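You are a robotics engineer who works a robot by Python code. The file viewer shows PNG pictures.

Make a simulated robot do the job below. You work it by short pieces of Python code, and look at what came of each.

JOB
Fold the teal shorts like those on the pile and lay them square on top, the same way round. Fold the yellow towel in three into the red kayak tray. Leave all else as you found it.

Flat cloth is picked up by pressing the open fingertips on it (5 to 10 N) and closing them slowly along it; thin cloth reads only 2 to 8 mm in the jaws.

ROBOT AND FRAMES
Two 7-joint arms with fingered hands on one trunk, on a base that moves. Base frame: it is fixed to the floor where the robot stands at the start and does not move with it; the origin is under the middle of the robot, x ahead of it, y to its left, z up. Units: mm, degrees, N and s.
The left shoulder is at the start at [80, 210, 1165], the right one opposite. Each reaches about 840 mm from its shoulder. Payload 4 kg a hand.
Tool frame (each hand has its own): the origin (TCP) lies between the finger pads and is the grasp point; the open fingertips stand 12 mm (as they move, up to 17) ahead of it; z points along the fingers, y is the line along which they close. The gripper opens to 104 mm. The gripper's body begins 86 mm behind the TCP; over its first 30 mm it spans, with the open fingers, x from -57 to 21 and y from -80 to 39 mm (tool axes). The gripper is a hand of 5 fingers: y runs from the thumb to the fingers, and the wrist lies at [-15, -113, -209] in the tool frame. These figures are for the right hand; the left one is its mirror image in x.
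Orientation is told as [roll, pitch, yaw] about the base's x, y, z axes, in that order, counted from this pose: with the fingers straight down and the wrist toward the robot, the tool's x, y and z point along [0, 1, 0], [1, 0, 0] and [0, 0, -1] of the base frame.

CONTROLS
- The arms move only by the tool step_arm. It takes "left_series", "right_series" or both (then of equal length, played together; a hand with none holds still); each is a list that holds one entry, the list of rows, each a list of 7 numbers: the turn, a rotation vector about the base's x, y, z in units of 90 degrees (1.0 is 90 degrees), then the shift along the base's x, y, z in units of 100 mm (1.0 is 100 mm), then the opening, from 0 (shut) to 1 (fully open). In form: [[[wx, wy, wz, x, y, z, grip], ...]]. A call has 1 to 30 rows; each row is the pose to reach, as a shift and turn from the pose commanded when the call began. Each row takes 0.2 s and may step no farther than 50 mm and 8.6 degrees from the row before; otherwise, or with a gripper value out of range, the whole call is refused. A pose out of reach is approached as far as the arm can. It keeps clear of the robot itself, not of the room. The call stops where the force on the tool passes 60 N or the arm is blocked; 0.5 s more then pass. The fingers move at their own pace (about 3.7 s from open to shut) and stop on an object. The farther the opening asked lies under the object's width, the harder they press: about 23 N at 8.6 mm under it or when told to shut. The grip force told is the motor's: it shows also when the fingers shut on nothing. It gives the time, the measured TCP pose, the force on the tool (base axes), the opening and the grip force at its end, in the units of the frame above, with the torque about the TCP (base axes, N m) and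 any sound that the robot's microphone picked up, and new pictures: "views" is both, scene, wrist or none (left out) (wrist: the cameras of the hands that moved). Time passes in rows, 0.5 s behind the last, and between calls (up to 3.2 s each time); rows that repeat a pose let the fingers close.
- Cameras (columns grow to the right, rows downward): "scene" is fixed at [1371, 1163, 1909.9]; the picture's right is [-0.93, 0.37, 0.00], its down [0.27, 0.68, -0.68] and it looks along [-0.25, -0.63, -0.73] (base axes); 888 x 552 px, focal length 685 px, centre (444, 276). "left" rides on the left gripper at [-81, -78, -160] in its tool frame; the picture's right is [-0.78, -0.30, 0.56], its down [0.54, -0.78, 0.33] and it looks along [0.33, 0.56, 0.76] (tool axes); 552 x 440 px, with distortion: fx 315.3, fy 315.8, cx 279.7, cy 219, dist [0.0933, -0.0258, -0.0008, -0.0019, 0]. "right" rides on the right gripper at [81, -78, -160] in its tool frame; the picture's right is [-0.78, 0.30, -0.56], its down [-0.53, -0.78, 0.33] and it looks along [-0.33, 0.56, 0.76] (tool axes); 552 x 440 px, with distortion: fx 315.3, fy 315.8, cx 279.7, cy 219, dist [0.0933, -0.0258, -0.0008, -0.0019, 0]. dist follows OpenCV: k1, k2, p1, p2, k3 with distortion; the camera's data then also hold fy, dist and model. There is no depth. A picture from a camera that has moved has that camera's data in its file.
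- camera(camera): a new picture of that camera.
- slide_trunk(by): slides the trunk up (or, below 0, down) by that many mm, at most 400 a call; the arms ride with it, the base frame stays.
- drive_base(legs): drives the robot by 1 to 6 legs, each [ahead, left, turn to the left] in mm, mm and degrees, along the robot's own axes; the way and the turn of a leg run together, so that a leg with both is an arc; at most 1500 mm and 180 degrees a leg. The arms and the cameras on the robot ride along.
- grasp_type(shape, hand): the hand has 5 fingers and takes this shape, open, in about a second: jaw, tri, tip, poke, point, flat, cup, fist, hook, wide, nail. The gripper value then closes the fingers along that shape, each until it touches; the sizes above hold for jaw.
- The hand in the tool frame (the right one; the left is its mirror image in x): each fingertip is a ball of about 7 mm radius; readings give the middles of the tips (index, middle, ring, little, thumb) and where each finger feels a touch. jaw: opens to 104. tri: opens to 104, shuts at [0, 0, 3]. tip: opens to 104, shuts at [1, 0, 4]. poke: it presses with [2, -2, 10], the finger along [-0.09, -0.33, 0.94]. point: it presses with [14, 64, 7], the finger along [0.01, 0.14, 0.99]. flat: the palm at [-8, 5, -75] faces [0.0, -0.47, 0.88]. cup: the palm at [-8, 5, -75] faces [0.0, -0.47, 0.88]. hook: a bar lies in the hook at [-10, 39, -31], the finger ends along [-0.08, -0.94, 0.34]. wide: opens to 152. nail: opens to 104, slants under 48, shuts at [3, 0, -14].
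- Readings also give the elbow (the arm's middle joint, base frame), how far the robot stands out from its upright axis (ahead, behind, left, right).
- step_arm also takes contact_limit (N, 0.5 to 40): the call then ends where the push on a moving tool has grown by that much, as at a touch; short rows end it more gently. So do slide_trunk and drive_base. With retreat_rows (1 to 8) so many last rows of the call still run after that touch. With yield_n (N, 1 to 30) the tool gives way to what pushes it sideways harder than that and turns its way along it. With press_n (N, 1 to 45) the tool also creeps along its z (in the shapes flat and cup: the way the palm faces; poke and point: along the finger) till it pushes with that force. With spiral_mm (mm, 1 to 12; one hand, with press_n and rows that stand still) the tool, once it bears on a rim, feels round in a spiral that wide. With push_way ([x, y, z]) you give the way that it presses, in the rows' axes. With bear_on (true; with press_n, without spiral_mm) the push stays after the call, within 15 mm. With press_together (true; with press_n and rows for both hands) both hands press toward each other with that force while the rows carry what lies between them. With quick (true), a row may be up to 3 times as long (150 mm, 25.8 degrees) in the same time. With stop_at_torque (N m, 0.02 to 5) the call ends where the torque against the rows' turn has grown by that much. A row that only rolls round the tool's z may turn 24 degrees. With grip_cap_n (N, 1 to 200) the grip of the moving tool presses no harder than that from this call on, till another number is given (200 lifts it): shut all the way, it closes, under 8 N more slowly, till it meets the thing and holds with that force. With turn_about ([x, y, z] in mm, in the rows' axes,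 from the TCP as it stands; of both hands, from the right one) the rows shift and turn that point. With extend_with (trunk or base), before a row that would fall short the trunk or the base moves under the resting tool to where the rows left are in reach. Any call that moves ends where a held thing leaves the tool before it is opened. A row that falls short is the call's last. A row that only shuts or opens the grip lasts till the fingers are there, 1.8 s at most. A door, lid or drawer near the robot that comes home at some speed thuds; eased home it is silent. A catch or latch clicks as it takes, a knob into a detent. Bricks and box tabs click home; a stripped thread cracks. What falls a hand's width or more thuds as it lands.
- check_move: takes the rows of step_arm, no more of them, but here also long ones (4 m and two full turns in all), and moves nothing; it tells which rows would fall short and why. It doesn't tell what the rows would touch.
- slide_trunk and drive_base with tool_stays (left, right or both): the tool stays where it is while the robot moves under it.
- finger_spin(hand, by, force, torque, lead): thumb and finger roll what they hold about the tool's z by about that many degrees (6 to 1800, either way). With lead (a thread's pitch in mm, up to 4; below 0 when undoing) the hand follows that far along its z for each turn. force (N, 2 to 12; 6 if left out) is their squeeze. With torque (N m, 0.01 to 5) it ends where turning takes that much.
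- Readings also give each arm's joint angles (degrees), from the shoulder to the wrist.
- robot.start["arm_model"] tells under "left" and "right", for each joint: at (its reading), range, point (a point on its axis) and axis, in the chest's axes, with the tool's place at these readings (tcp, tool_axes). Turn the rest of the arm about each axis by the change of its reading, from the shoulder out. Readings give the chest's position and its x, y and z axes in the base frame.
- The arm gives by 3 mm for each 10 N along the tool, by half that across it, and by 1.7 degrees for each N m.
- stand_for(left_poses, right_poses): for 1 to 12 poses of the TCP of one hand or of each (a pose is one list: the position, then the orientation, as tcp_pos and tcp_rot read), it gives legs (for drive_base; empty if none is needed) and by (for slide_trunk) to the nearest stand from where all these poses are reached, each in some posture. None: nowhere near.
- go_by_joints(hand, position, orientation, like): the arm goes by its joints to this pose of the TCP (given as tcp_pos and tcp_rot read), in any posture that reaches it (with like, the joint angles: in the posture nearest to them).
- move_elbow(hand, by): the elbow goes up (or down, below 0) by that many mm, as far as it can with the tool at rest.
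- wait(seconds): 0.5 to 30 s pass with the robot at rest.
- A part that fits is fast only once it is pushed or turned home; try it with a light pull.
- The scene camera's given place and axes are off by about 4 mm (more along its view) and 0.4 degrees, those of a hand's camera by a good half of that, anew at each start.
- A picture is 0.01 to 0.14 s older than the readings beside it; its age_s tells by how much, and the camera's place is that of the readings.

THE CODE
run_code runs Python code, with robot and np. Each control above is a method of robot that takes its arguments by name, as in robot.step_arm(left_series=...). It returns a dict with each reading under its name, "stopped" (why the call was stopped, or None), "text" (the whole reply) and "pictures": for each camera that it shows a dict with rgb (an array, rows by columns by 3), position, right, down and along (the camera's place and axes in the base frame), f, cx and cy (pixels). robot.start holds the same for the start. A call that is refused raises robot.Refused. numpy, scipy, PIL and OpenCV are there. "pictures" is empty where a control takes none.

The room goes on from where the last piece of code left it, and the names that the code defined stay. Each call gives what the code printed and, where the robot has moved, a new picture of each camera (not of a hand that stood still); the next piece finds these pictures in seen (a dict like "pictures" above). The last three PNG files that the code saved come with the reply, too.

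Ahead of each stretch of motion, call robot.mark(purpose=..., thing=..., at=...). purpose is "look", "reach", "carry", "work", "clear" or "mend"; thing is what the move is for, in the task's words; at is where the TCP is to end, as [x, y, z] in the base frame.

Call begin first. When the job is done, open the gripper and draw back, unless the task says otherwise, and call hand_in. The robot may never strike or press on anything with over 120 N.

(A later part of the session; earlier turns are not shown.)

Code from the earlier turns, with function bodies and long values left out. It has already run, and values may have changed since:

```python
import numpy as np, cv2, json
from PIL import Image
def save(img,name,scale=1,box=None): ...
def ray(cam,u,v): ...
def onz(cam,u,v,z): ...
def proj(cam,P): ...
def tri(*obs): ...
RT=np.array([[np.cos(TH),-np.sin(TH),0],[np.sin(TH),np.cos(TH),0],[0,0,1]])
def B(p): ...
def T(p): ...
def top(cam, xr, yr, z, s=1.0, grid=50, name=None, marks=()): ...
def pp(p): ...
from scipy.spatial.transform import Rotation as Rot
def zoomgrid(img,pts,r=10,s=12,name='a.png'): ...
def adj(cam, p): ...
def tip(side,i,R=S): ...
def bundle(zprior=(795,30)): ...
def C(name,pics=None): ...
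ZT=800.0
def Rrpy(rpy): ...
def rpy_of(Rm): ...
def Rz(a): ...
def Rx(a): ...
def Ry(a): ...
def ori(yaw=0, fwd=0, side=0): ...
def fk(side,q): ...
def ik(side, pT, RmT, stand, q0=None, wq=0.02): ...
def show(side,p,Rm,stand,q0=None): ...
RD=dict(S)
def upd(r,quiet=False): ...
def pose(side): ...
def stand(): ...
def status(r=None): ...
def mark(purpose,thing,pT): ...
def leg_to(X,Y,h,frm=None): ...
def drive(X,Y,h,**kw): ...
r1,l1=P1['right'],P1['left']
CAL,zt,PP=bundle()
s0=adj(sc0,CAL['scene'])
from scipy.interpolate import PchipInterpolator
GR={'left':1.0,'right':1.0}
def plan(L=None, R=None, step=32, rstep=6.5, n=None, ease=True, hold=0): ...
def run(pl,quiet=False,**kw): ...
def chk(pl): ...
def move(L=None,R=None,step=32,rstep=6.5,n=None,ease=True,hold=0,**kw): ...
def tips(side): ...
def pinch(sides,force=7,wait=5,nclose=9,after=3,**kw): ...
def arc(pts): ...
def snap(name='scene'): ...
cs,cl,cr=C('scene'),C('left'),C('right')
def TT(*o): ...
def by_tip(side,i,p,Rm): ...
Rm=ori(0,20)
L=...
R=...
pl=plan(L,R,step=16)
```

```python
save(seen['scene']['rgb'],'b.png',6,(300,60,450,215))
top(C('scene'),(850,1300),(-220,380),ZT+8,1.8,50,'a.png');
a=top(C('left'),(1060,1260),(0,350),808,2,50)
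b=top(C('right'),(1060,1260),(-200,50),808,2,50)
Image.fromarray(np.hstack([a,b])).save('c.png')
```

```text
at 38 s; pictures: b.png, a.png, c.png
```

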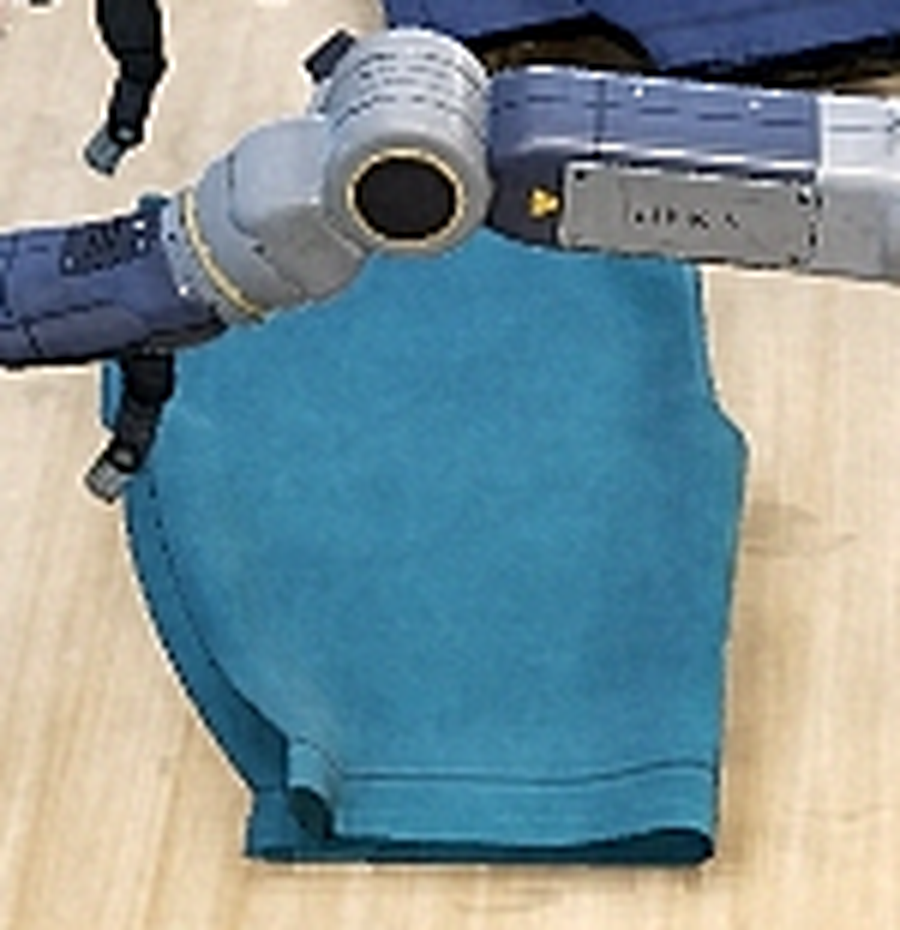

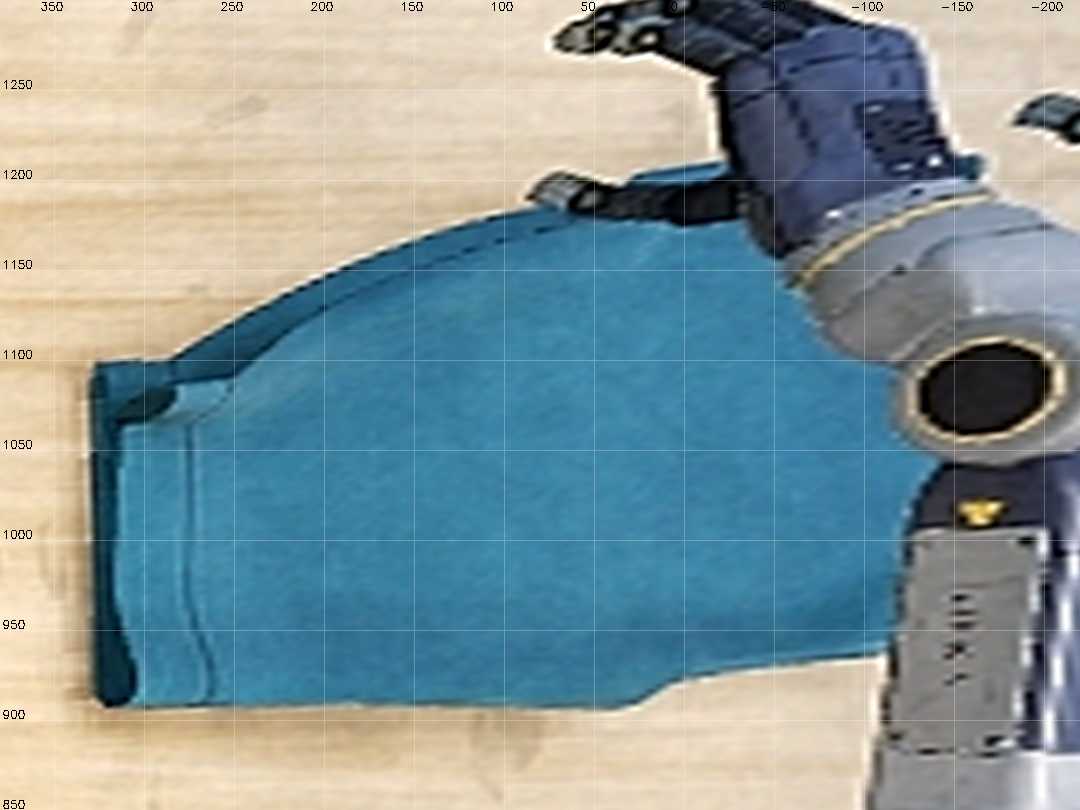

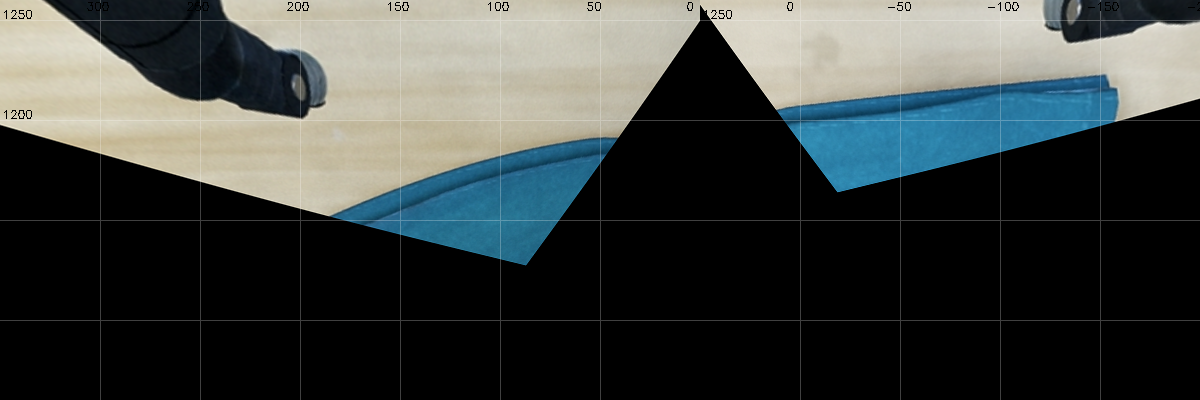

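```python
# table leg at the pile end, from the earlier right picture
R1=adj(r1,CAL['right'])
for X in(585,600,620):
    o,d=ray(R1,300,392);o=T(o);d=T(d);print('leg',(o+d*(X-o[0])/d[0]).round(0))
for X in(590,610):
    o,d=ray(s0,562,545);o=T(o);d=T(d);print('leg+',(o+d*(X-o[0])/d[0]).round(0))
ql=RD['left_joint angles'];qr=RD['right_joint angles']
print('LEFT FAR')
for st in[(475,100,-25,1165),(490,120,-20,1165)]:
    a=show('left',(1155,42,818),ori(-90),st,ql);b=show('right',(935,42,818),ori(90),st,qr)
    show('left',(1155,42,1120),ori(-90),st,a);show('right',(935,42,1120),ori(90),st,b)
for st in[(475,-300,-20,1165),(475,-350,-10,1165),(475,-350,0,1165)]:
    show('left',(1000,-215,1120),ori(-70),st,a);show('right',(795,-290,1120),ori(110),st,b)
    show('left',(1090,-460,850),ori(-70,-40),st,a);show('right',(885,-535,850),ori(110,35),st,b)
print('RIGHT FAR')
for st in[(475,0,25,1165)]:
    a=show('left',(935,42,818),ori(-90),st,ql);b=show('right',(1155,42,818),ori(90),st,qr)
    show('left',(935,42,1120),ori(-90),st,a);show('right',(1155,42,1120),ori(90),st,b)
for st in[(475,-350,25,1165),(475,-350,15,1165)]:
    show('right',(1000,-215,1120),ori(110),st,b);show('left',(795,-290,1120),ori(-70),st,a)
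    show('right',(1090,-460,850),ori(110,35),st,b);show('left',(885,-535,850),ori(-70,-40),st,a)
```

```text
leg [ 585. -582.  470.]
leg [ 600. -648.  380.]
leg [ 620. -737.  260.]
leg+ [ 590. 1053.  551.]
leg+ [ 610. 1102.  673.]
LEFT FAR
left [1155   42  818] (475, 100, -25, 1165) err 0.0 [  1.  64.  50.  34.  -7. -89. -92.] elbow [ 870.  136. 1024.]
right [935  42 818] (475, 100, -25, 1165) err 0.0 [ -8.  57. -56.  55.  78. -79. -67.] elbow [ 686. -211.  992.]
left [1155   42 1120] (475, 100, -25, 1165) err 0.0 [   3.   96.   45.   30.  -12. -112.  -74.] elbow [ 907.  134. 1184.]
right [ 935   42 1120] (475, 100, -25, 1165) err 0.0 [ -12.   90.  -44.   52.   91. -102.  -48.] elbow [ 746. -203. 1152.]
left [1155   42  818] (490, 120, -20, 1165) err 0.0 [ -6.  66.  50.  30.  -7. -85. -89.] elbow [ 869.  160. 1031.]
right [935  42 818] (490, 120, -20, 1165) err 0.0 [  6.  53. -61.  67.  78. -79. -63.] elbow [ 695. -222.  979.]
left [1155   42 1120] (490, 120, -20, 1165) err 0.0 [  -4.   98.   45.   26.  -12. -108.  -71.] elbow [ 903.  158. 1191.]
right [ 935   42 1120] (490, 120, -20, 1165) err 0.0 [   0.   88.  -46.   64.   96. -102.  -42.] elbow [ 768. -220. 1142.]
left [1000 -215 1120] (475, -300, -20, 1165) err 0.0 [  47.   75.  -30.   91.   82. -113.  -17.] elbow [ 870.   11. 1072.]
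right [ 795 -290 1120] (475, -300, -20, 1165) err 0.0 [  -7.   86.  -48.   82.  105. -102.  -34.] elbow [ 765. -603. 1132.]
left [1090 -460  850] (475, -300, -20, 1165) err 20.9 [-18.  81.  28.   4. -29. -83. -34.] elbow [ 847. -314. 1100.]
right [ 885 -535  850] (475, -300, -20, 1165) err 0.1 [  15.   63.  -68.   26.  122. -113. -116.] elbow [ 682. -692. 1025.]
left [1000 -215 1120] (475, -350, -10, 1165) err 0.0 [  38.   76.  -29.   83.   80. -113.  -25.] elbow [ 838.  -12. 1078.]
right [ 795 -290 1120] (475, -350, -10, 1165) err 0.0 [ -4.  86. -48.  86. 101. -99. -26.] elbow [ 811. -613. 1130.]
left [1090 -460  850] (475, -350, -10, 1165) err 28.3 [-24.  81.  27.   4. -29. -82. -38.] elbow [ 827. -326. 1100.]
right [ 885 -535  850] (475, -350, -10, 1165) err 0.0 [  29.   48.  -47.   50.  102. -113. -101.] elbow [ 672. -714.  953.]
left [1000 -215 1120] (475, -350, 0, 1165) err 0.0 [  21.   77.  -25.   74.   72. -113.  -30.] elbow [ 820.  -29. 1083.]
right [ 795 -290 1120] (475, -350, 0, 1165) err 0.0 [  7.  84. -46.  95. 102. -99. -19.] elbow [ 846. -608. 1121.]
left [1090 -460  850] (475, -350, 0, 1165) err 55.1 [-33.  81.  26.   4. -27. -77. -39.] elbow [ 793. -307. 1102.]
right [ 885 -535  850] (475, -350, 0, 1165) err 0.0 [  49.   44.  -54.   60.  104. -113.  -98.] elbow [ 672. -718.  940.]
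RIGHT FAR
left [935  42 818] (475, 0, 25, 1165) err 0.0 [-49.  52.  37.  54.   9. -99. -89.] elbow [657. 121. 967.]
right [1155   42  818] (475, 0, 25, 1165) err 0.0 [ 28.  62. -41.  35.  71. -78. -74.] elbow [ 891. -181. 1011.]
left [ 935   42 1120] (475, 0, 25, 1165) err 0.0 [ -25.   84.  -18.   51.   62. -113.  -50.] elbow [ 753.  231. 1115.]
right [1155   42 1120] (475, 0, 25, 1165) err 0.0 [  25.   94.  -35.   31.   76. -102.  -57.] elbow [ 934. -169. 1171.]
right [1000 -215 1120] (475, -350, 25, 1165) err 0.0 [  20.   84.  -37.   64.   86. -108.  -42.] elbow [ 931. -494. 1120.]
left [ 795 -290 1120] (475, -350, 25, 1165) err 0.0 [  -9.   74.  -30.   99.   78. -113.   -3.] elbow [ 726.  -38. 1067.]
right [1090 -460  850] (475, -350, 25, 1165) err 1.9 [  42.   68.  -54.    4.  113. -113. -121.] elbow [ 892. -602. 1045.]
left [ 885 -535  850] (475, -350, 25, 1165) err 34.1 [-70.  81.  13.   4. -14. -81. -26.] elbow [ 661. -335. 1098.]
right [1000 -215 1120] (475, -350, 15, 1165) err 0.0 [   6.   88.  -38.   51.   84. -105.  -49.] elbow [ 902. -496. 1141.]
left [ 795 -290 1120] (475, -350, 15, 1165) err 0.0 [   3.   75.  -32.  107.   83. -113.    5.] elbow [ 763.  -26. 1070.]
right [1090 -460  850] (475, -350, 15, 1165) err 17.1 [  28.   69.  -26.    4.   87. -109. -119.] elbow [ 868. -603. 1040.]
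left [ 885 -535  850] (475, -350, 15, 1165) err 15.2 [-62.  80.  14.   4. -15. -84. -23.] elbow [ 690. -344. 1096.]
at 38 s; pictures: none, as the robot has not moved
```

```python
ST1=(500,15,-20,1165);ST2=(520,-335,-20,1165)
a=show('left',(1155,42,818),ori(-90),ST1,ql);b=show('right',(935,42,818),ori(90),ST1,qr)
UU=np.array([-np.sin(np.radians(20)),np.cos(np.radians(20)),0]);VV=np.array([UU[1],-UU[0],0]);PO=np.array([878,-567,828.])
def PU(u,v,h): return PO+u*UU+v*VV+np.array([0,0,h])
for u,h,t in[(280,247,0),(190,160,8),(110,90,22),(35,20,35)]:
    a=show('left',PU(u,243,h),ori(-70,-t),ST2,a);b=show('right',PU(u,23,h),ori(110,t),ST2,b)
def before_drive(p,Rm,st_after,st_now=None):
    s=st_now or stand();D=Rz(s[2]-st_after[2])
    return D@(np.array(p,float)-[st_after[0],st_after[1],0])+[s[0],s[1],0],D@Rm
pL,RL=before_drive((1155,42,890),ori(-90),ST1);pR,RR=before_drive((935,42,890),ori(90),ST1)
print(pL,pR)
Rm=ori(0,15)
L=[(by_tip('left',4,p,Rm),Rm,None) for p in[(1070,262,880),(1040,297,835),(1052,297,819),(1085,297,817),(1112,297,817),(1120,300,845)]]+[(pL,RL,80)]
R=[((1200,-85,905),ori(10,15),None),((1160,-70,910),ori(20,10),None),((1140,-60,910),ori(25,8),None),((1100,-40,910),ori(35,5),None),((1070,-20,910),ori(42,3),None),((1040,5,910),ori(50,0),60),(pR,RR,80)]
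pl=plan(L,R,step=30,rstep=7);chk(pl)
```

```text
left [1155   42  818] (500, 15, -20, 1165) err 0.0 [  0.  60.  48.  43.  -3. -98. -98.] elbow [ 878.   87. 1003.]
right [935  42 818] (500, 15, -20, 1165) err 0.0 [ -8.  55. -62.  64.  76. -71. -53.] elbow [ 733. -276.  987.]
left [1011. -221. 1075.] (520, -335, -20, 1165) err 0.0 [ -26.  114.   83.  102.  -84. -113. -121.] elbow [ 843. -374. 1285.]
right [ 804. -296. 1075.] (520, -335, -20, 1165) err 0.0 [ -9.  79. -52.  92.  99. -96. -29.] elbow [ 806. -627. 1097.]
left [1041. -305.  988.] (520, -335, -20, 1165) err 0.0 [ -38.  102.   92.   97.  -75.  -96. -107.] elbow [ 803. -422. 1231.]
right [ 835. -381.  988.] (520, -335, -20, 1165) err 0.0 [  9.  60. -54.  94.  97. -98. -50.] elbow [ 737. -695. 1007.]
left [1069. -381.  918.] (520, -335, -20, 1165) err 0.0 [-42.  91.  94.  76. -77. -85. -84.] elbow [ 787. -438. 1173.]
right [ 862. -456.  918.] (520, -335, -20, 1165) err 0.0 [  21.   48.  -53.   80.  100. -103.  -75.] elbow [ 674. -710.  956.]
left [1094. -451.  848.] (520, -335, -20, 1165) err 0.0 [-34.  81.  91.  38. -84. -82. -55.] elbow [ 825. -414. 1121.]
right [ 888. -526.  848.] (520, -335, -20, 1165) err 0.0 [  21.   48.  -50.   50.  104. -112. -101.] elbow [ 674. -710.  956.]
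[1051.89847534  318.23638482  890.        ] [845.03508739 243.35288377 890.        ]
[25, 25] every row is in reach
left fingertips at the last pose, as now bent (base frame): [[1085.0, -147.0, 886.0], [1102.0, -149.0, 886.0], [1118.0, -150.0, 890.0], [1134.0, -154.0, 902.0], [1094.0, -78.0, 887.0]]
right fingertips at the last pose, as now bent (base frame): [[869.0, -68.0, 886.0], [886.0, -68.0, 886.0], [902.0, -69.0, 890.0], [917.0, -67.0, 902.0], [871.0, -139.0, 887.0]]
at 38 s; pictures: scene
```

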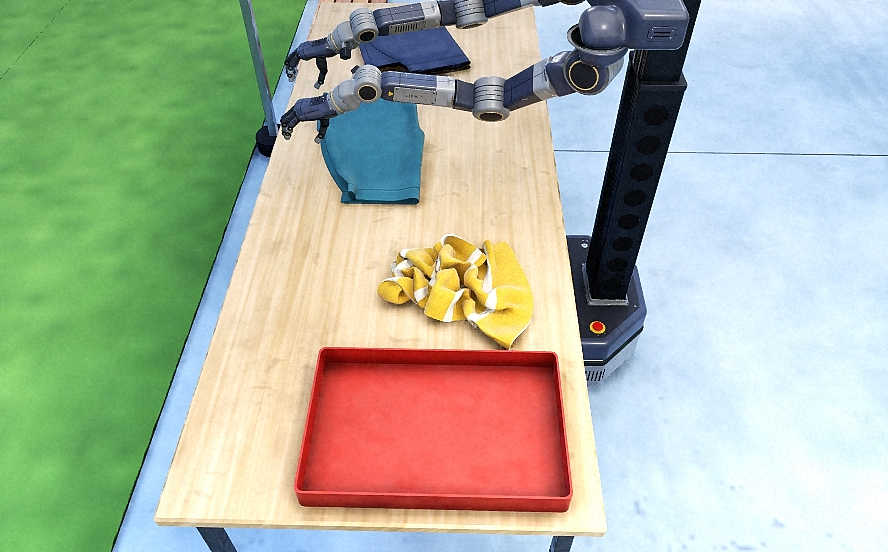

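```python
ST1=(500,50,-20,1165);ST2=(520,-305,-20,1165)
pL,RL=before_drive((1155,42,885),ori(-90),ST1);pR,RR=before_drive((935,42,875),ori(90),ST1)
print(pL,pR)
Rm=ori(0,15)
L=[(by_tip('left',4,p,Rm),Rm,None) for p in[(1070,262,880),(1040,297,835),(1052,297,819),(1085,297,817),(1112,297,817),(1120,300,850)]]+[(pL,RL,80)]
R=[((1190,-85,905),ori(15,15),None),((1150,-70,905),ori(25,10),None),((1130,-62,905),ori(30,8),None),((1100,-50,905),ori(37,5),None),((1075,-40,905),ori(43,3),None),((1045,-25,905),ori(50,0),60),(pR,RR,80)]
pl=plan(L,R,step=30,rstep=7);r=chk(pl)
if 'every row' in r['text']:
    mark('mend','teal shorts, smooth the waist corner',(1140,297,830))
    run(pl)
```

```text
[1063.81175959  285.32630037  885.        ] [856.94837165 210.44279933 875.        ]
[24, 24] every row is in reach
left fingertips at the last pose, as now bent (base frame): [[1083.0, -182.0, 881.0], [1100.0, -184.0, 881.0], [1116.0, -185.0, 885.0], [1132.0, -189.0, 897.0], [1093.0, -113.0, 882.0]]
right fingertips at the last pose, as now bent (base frame): [[867.0, -103.0, 871.0], [884.0, -103.0, 871.0], [900.0, -104.0, 875.0], [915.0, -102.0, 887.0], [870.0, -174.0, 872.0]]
Traceback (most recent call last):
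  File "code29", line 11, in <module>
    run(pl)
    ~~~^^^^
  File "code12", line 34, in run
    r=robot.step_arm(**pl,**kw)
Refused: row 20 steps farther than a row can; nothing moved
at 38 s; pictures: scene
```

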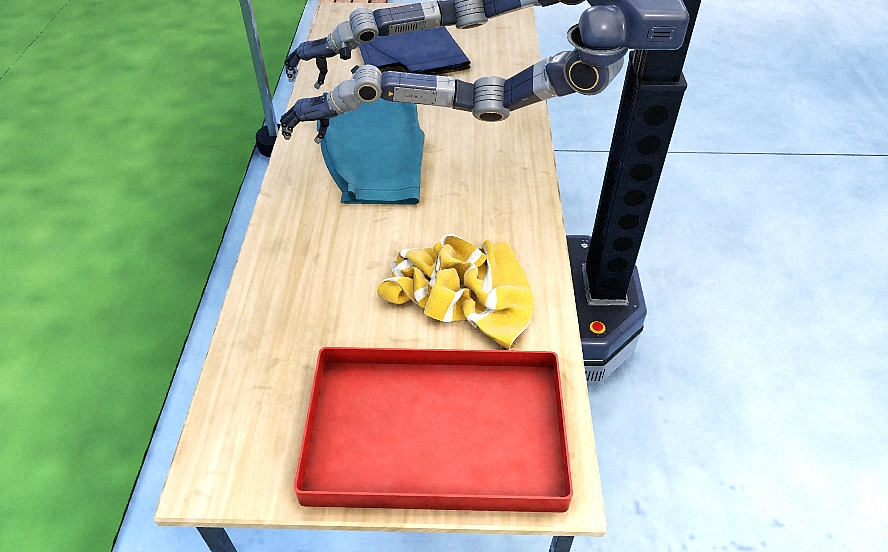

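```python
def plan(L=None,R=None,step=32,rstep=6.5,n=None,ease=True,hold=0,slow=None):
    W={}
    for s,w in(('left',L),('right',R)):
        if w is None: continue
        p0,R0_=pose(s);a=[np.concatenate([np.zeros(6),[GR[s]]])]
        for p,Rm,g in w:
            v=a[-1].copy()
            if Rm is not None: v[:3]=np.degrees(Rot.from_matrix(Rm@R0_.T).as_rotvec())
            if p is not None: v[3:6]=np.array(p,float)-p0
            if g is not None: v[6]=g/104
            a.append(v)
        W[s]=np.array(a)
    def dist(a): 
        d=np.diff(a,axis=0);return np.max([np.linalg.norm(d[:,3:6],axis=1)/step,np.linalg.norm(d[:,:3],axis=1)/rstep],axis=0)
    seg=np.maximum(np.max([dist(a) for a in W.values()],axis=0),0.3);s_=np.concatenate([[0],np.cumsum(seg)])
    F={s:PchipInterpolator(s_,a,axis=0) for s,a in W.items()}
    sd=np.linspace(0,s_[-1],1500)
    dd=np.maximum(np.max([dist(f(sd)) for f in F.values()],axis=0),0.5*np.diff(sd))
    if slow is not None: dd=dd*np.array(slow)[np.clip(np.searchsorted(s_,sd[1:])-1,0,len(seg)-1)]
    c=np.concatenate([[0],np.cumsum(dd)])
    N=n or int(np.ceil(c[-1]+(1.6 if ease else 0)))
    u=np.arange(1,N+1)/N
    if ease and N>3:
        v=np.ones(N);k=min(2,N//2)
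        for i in range(k): v[i]=v[-1-i]=(i+1)/(k+0.6)
        u=np.cumsum(v)/v.sum()
    out={}
    for s,f in F.items():
        r=f(np.interp(u*c[-1],c,sd))
        rows=[[*(RT@x[:3]/90),*(RT@x[3:6]/100),float(np.clip(x[6],0,1))] for x in r]
        rows+=[rows[-1]]*hold
        out[s+'_series']=[[[float(c_) for c_ in row] for row in rows]]
    return out
def move(L=None,R=None,step=32,rstep=6.5,n=None,ease=True,hold=0,slow=None,**kw):
    return run(plan(L,R,step,rstep,n,ease,hold,slow),**kw)
pl=plan(L,R,step=36,rstep=7.5,slow=[1,1.3,2.5,2,2,1.5,1]);r=chk(pl)
if 'every row' in r['text']:
    mark('mend','teal shorts, smooth the waist corner',(1140,297,830))
    run(pl)
```

```text
[27, 27] every row is in reach
left fingertips at the last pose, as now bent (base frame): [[1083.0, -182.0, 881.0], [1100.0, -184.0, 881.0], [1116.0, -185.0, 885.0], [1132.0, -189.0, 897.0], [1093.0, -113.0, 882.0]]
right fingertips at the last pose, as now bent (base frame): [[867.0, -103.0, 871.0], [884.0, -103.0, 871.0], [900.0, -104.0, 875.0], [915.0, -102.0, 887.0], [870.0, -174.0, 872.0]]
t 44.8 stopped: None
  left [1063.2  286.2  885. ] rpy [  0.1   0.  -69.9] F [ 0.4  1.5 -0.7] w 80.6 gf 0.0 q [  -1.   61.   36.   51.    6. -105.  -86.] elb [ 782.  260. 1007.]
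  right [856.9 210.7 875.1] rpy [-1.000e-01  0.000e+00  1.098e+02] F [ 1.3 -1.2  0.6] w 78.0 gf 0.0 q [  0.  64. -69.  72.  85. -74. -48.] elb [ 791. -163. 1026.]
  stand (np.float64(445.2), np.float64(69.9), -0.1, 1165.0)
   left joints allow a turn about the tool's z of : [30.0, -100.0]
   right joints allow a turn about the tool's z of : [70.0, -90.0]
at 45 s; pictures: scene, right, left
```

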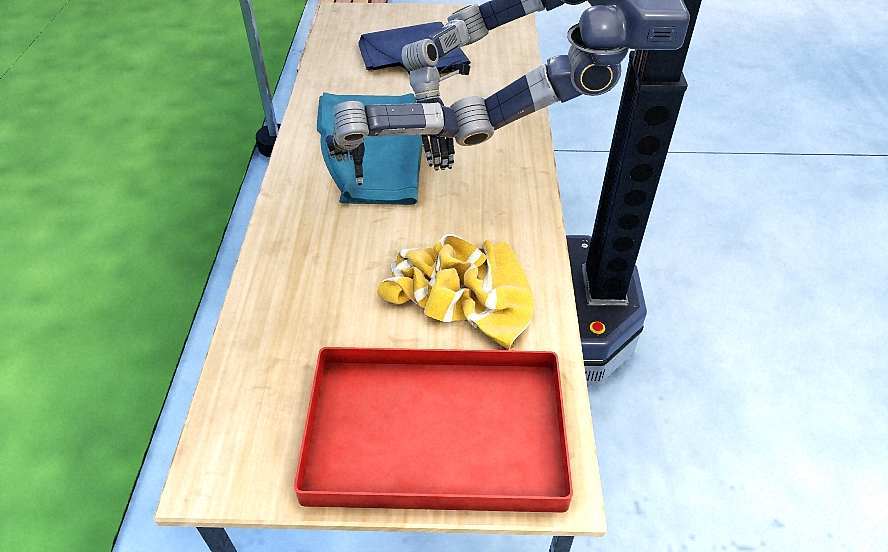

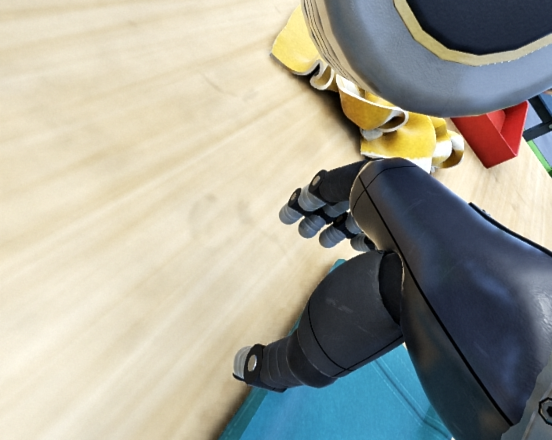

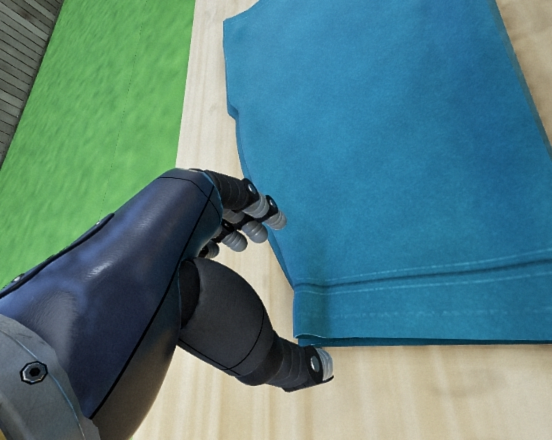

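```python
mark('reach','teal shorts, crosswise fold line',(1155,42,885))
drive(500,50,-20)
cs=snap();top(cs,(850,1300),(-220,380),ZT+8,1.8,50,'a.png');
```

```text
t 46.6 stopped: None
  left [1157.1   45.4  884.4] rpy [  0.    0.  -89.5] F [-0.4  1.4 -0.6] w 80.6 gf 0.0 q [  -1.   61.   36.   50.    6. -105.  -86.] elb [ 883.  116. 1007.]
  right [937.4  43.7 875.2] rpy [ 0.   0.  90.2] F [0.6 0.1 0.4] w 78.0 gf 0.1 q [  0.  64. -69.  72.  85. -74. -48.] elb [ 749. -286. 1026.]
  stand (np.float64(503.7), np.float64(47.9), -19.9, 1165.0)
at 47 s; pictures: scene, right, left, a.png
```

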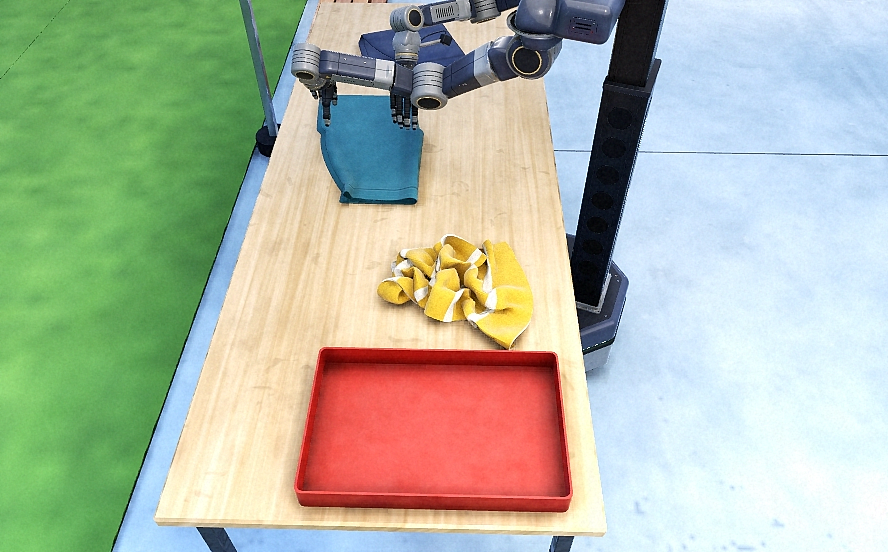

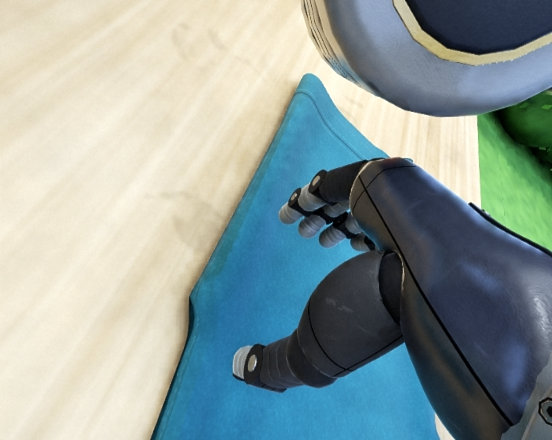

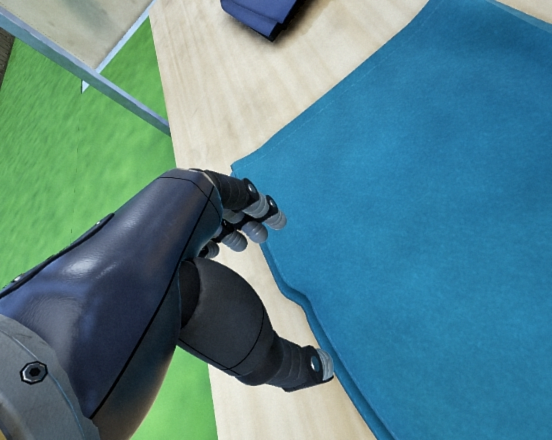

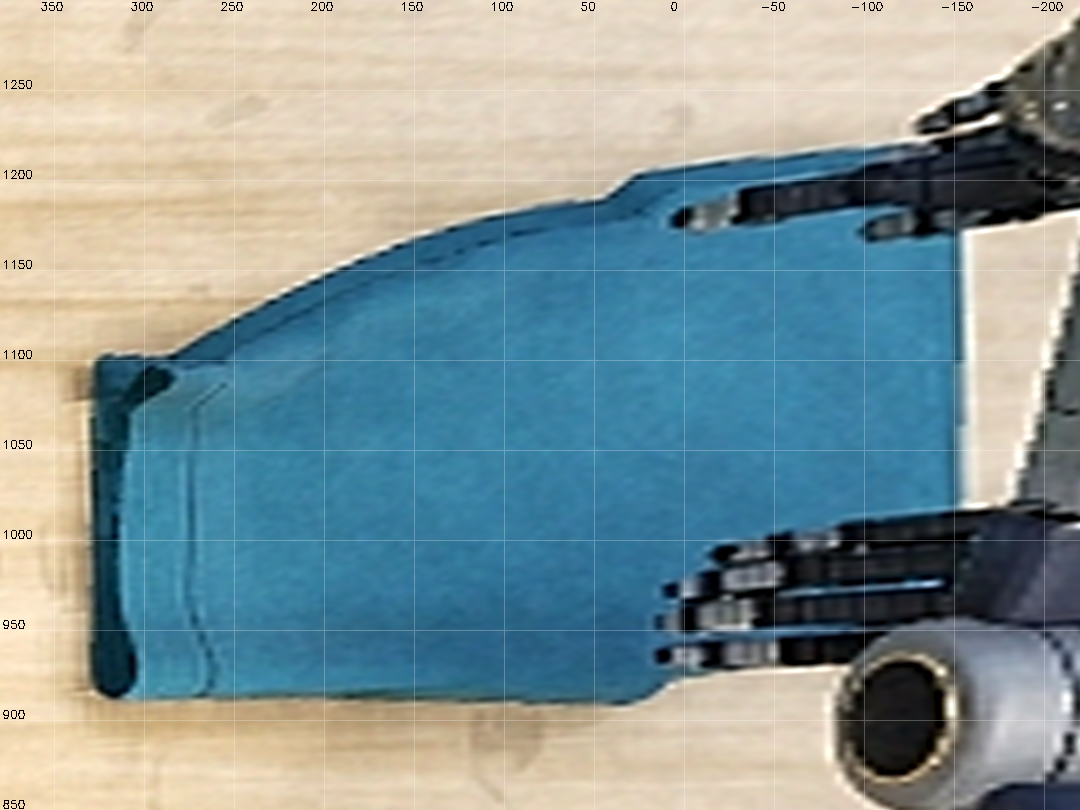

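```python
P3=dict(seen)
a=top(C('left'),(880,1260),(-200,180),808,1.7,50,marks=tips('left'))
b=top(C('right'),(850,1230),(-60,350),808,1.7,50,marks=tips('right'))
Image.fromarray(np.hstack([a,b])).save('a.png')
# pile in its own frame from the start picture, at three heights
def toUV(p): d=np.array(p)-PO;return np.round([d@UU,d@VV,p[2]],0).tolist()
for z in(820,825,830):
    print(z,{k:toUV(T(onz(s0,u,v,z))) for k,(u,v) in dict(foldnear=(441,21.8),foldfar=(361.3,34.3),waistnear=(469.5,61),waistfar=(409.8,71.2),hem=(366.3,66.3),notch=(358.2,42.5)).items()})
print({k:toUV(T(onz(s0,u,v,803))) for k,(u,v) in dict(botwaistnear=(470,68),botwaistfar=(411,76.3),bothem=(366.8,69.7)).items()})
save(seen['left']['rgb'],'b.png',6,(200,0,330,70))
```

```text
820 {'foldnear': [-20.0, -7.0, 820.0], 'foldfar': [-20.0, 267.0, 820.0], 'waistnear': [250.0, -10.0, 820.0], 'waistfar': [250.0, 182.0, 820.0], 'hem': [181.0, 300.0, 820.0], 'notch': [30.0, 289.0, 820.0]}
825 {'foldnear': [-10.0, -4.0, 825.0], 'foldfar': [-10.0, 269.0, 825.0], 'waistnear': [259.0, -7.0, 825.0], 'waistfar': [258.0, 185.0, 825.0], 'hem': [189.0, 302.0, 825.0], 'notch': [39.0, 291.0, 825.0]}
830 {'foldnear': [-1.0, -0.0, 830.0], 'foldfar': [-1.0, 271.0, 830.0], 'waistnear': [267.0, -4.0, 830.0], 'waistfar': [267.0, 187.0, 830.0], 'hem': [198.0, 304.0, 830.0], 'notch': [48.0, 293.0, 830.0]}
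{'botwaistnear': [262.0, -8.0, 803.0], 'botwaistfar': [251.0, 179.0, 803.0], 'bothem': [172.0, 298.0, 803.0]}
at 47 s; pictures: a.png, b.png
```

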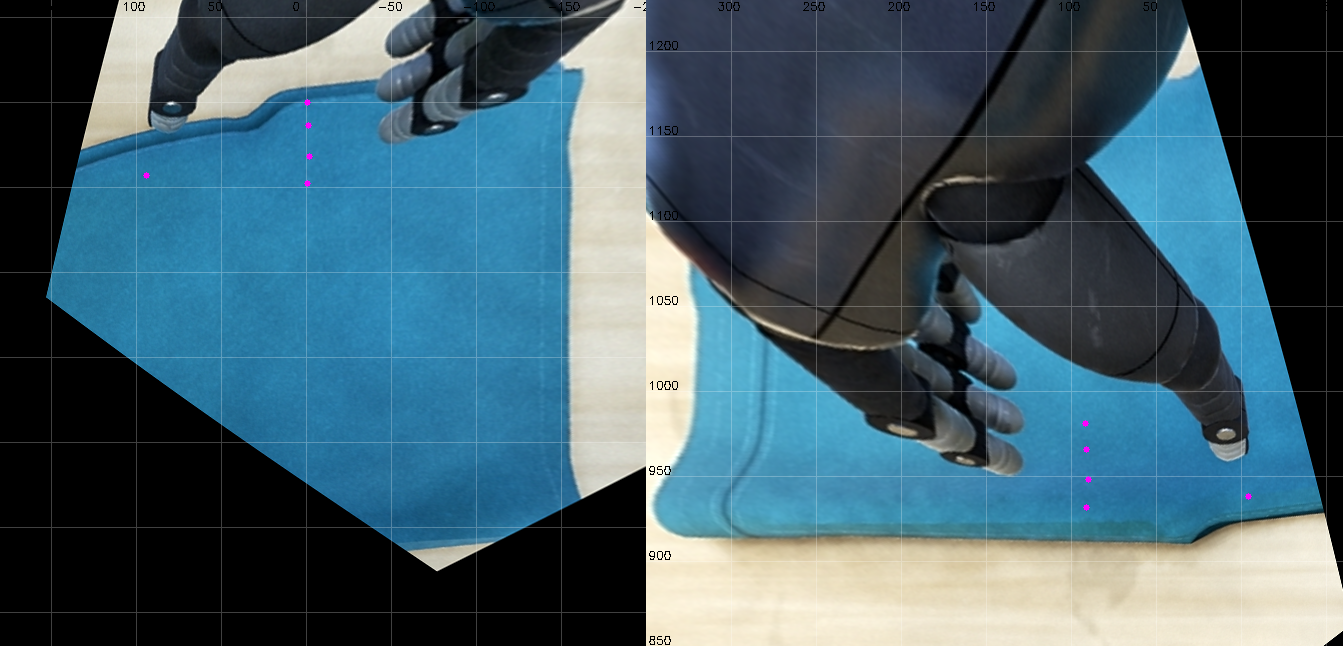

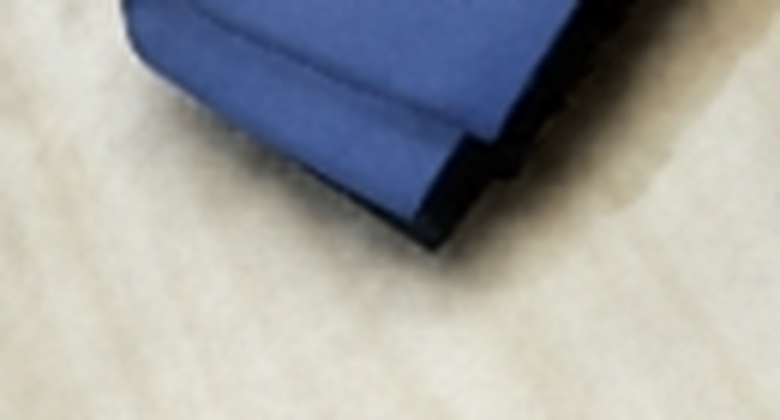

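```python
mark('reach','teal shorts, crosswise fold line',(1155,42,815))
move(L=[((1155,42,820),ori(-90),80)],R=[((943,42,820),ori(90),80)],step=20)
r=pinch(['left','right'],force=9,wait=4,nclose=14,after=3)
```

```text
t 48.0 stopped: None
  left [1154.7   42.4  819.8] rpy [ -0.1   0.  -90. ] F [-0.7  0.9  1.8] w 80.6 gf 0.0 q [ -0.  56.  36.  45.   8. -97. -90.] elb [871. 124. 986.]
  right [942.5  42.8 820.3] rpy [ 0.   0.  90.2] F [ 0.7 -0.4  1.9] w 78.0 gf 0.1 q [ -1.  58. -70.  67.  82. -70. -54.] elb [ 738. -278. 1002.]
  stand (np.float64(503.8), np.float64(47.9), -19.9, 1165.0)
   left joints allow a turn about the tool's z of : [30.0, -100.0]
   right joints allow a turn about the tool's z of : [90.0, -70.0]
t 56.7 stopped: None
  left [1154.2   40.2  815.7] rpy [  0.   -0.4 -90.1] F [-2.   0.1  8.4] w 11.5 gf 22.7 q [ -0.  56.  36.  44.   8. -96. -91.] elb [871. 126. 985.]
  right [943.   43.5 814.6] rpy [-0.3 -0.5 90.3] F [ 1.8  1.2 10.4] w 13.4 gf 22.8 q [ -1.  58. -70.  66.  82. -69. -56.] elb [ 737. -275.  999.]
  stand (np.float64(503.7), np.float64(47.8), -19.9, 1165.1)
   left_mean force : [-0.95, 0.8, 8.04]
   right_mean force : [1.45, 0.06, 8.17]
   left joints allow a turn about the tool's z of : [30.0, -110.0]
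   right joints allow a turn about the tool's z of : [90.0, -70.0]
at 57 s; pictures: scene, right, left
```

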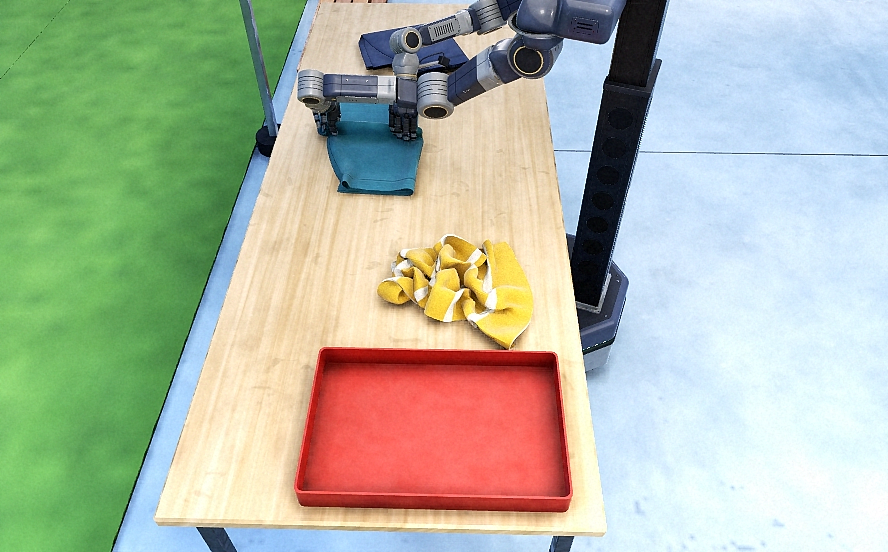

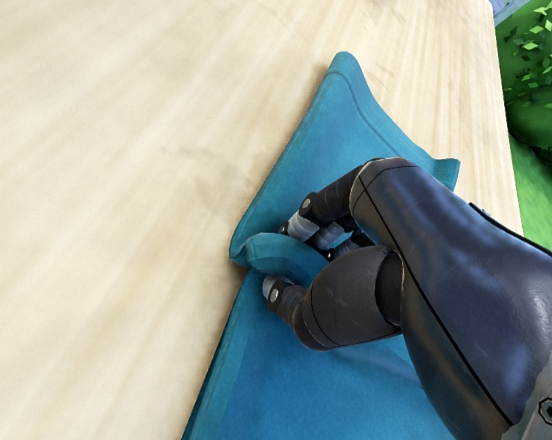

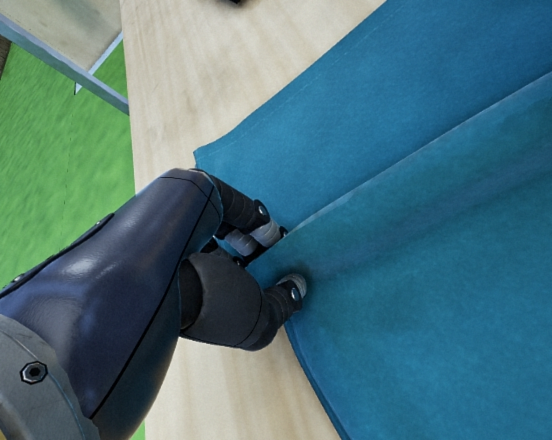

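```python
top(C('scene'),(850,1300),(-220,380),ZT+8,1.8,50,'a.png');
mark('work','teal shorts, fold crosswise',(1140,45,930))
move(L=[((1155,41,850),ori(-90),0),((1150,43,920),ori(-90,5),0)],R=[((943,43,850),ori(90),0),((938,44,920),ori(90),0)],step=14);
```

```text
t 60.8 stopped: None
  left [1150.2   45.7  914.7] rpy [  0.1  -4.6 -90. ] F [-1.3  0.4 -2.8] w 7.9 gf 22.6 q [ 28.  60. -29.  54.  66. -94. -65.] elb [ 897.  263. 1001.]
  right [938.3  42.9 914.1] rpy [ 0.3  0.7 89.9] F [ 2.6  0.5 -1.8] w 11.5 gf 23.1 q [ -1.  67. -66.  73.  86. -78. -44.] elb [ 759. -283. 1042.]
  stand (np.float64(503.7), np.float64(47.8), -19.9, 1165.0)
   left joints allow a turn about the tool's z of : [40.0, -150.0]
   right joints allow a turn about the tool's z of : [210.0, -80.0]
at 61 s; pictures: scene, right, left, a.png
```

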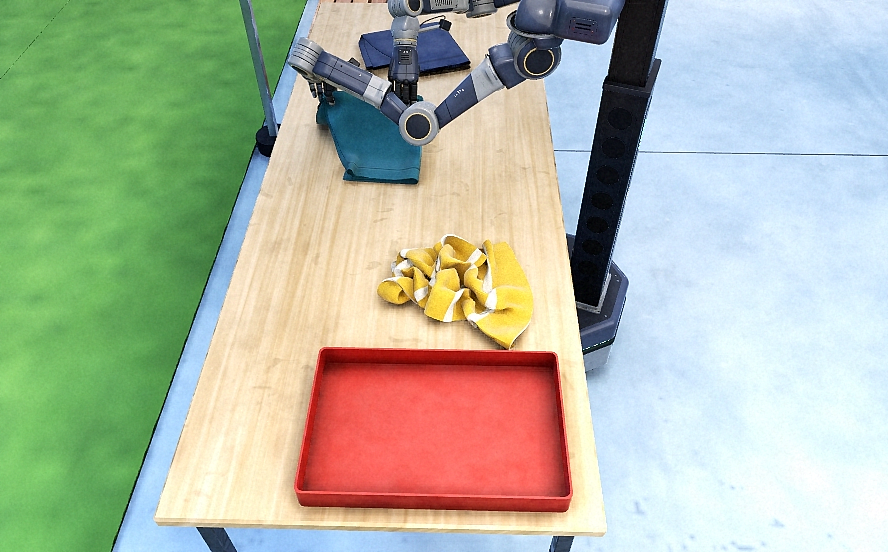

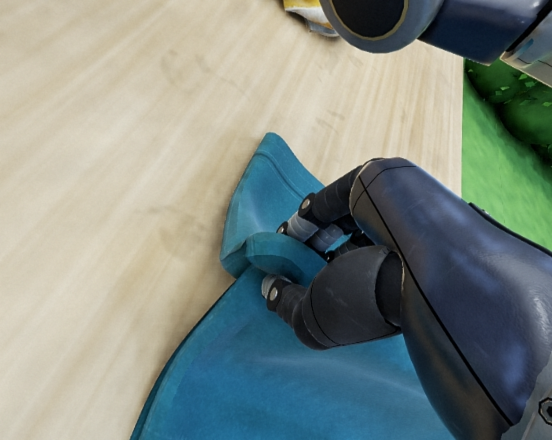

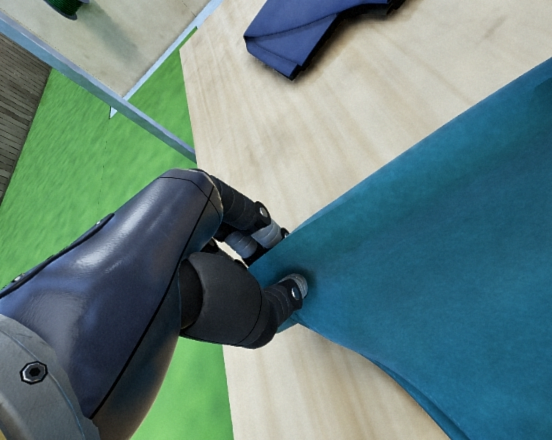

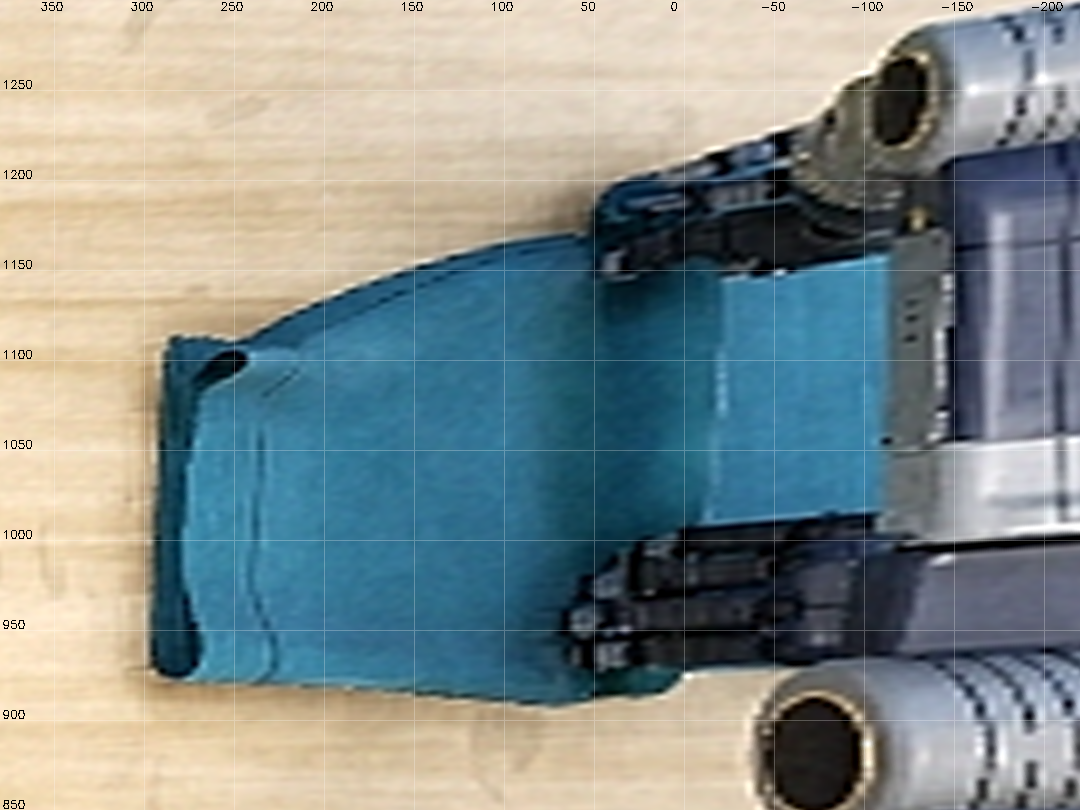

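```python
save(seen['scene']['rgb'],'a.png',7,(300,70,440,195))
save(seen['left']['rgb'],'b.png',3.5,(220,200,500,440))
save(seen['right']['rgb'],'c.png',3.2,(110,120,400,440))
```

```text
at 61 s; pictures: a.png, b.png, c.png
```

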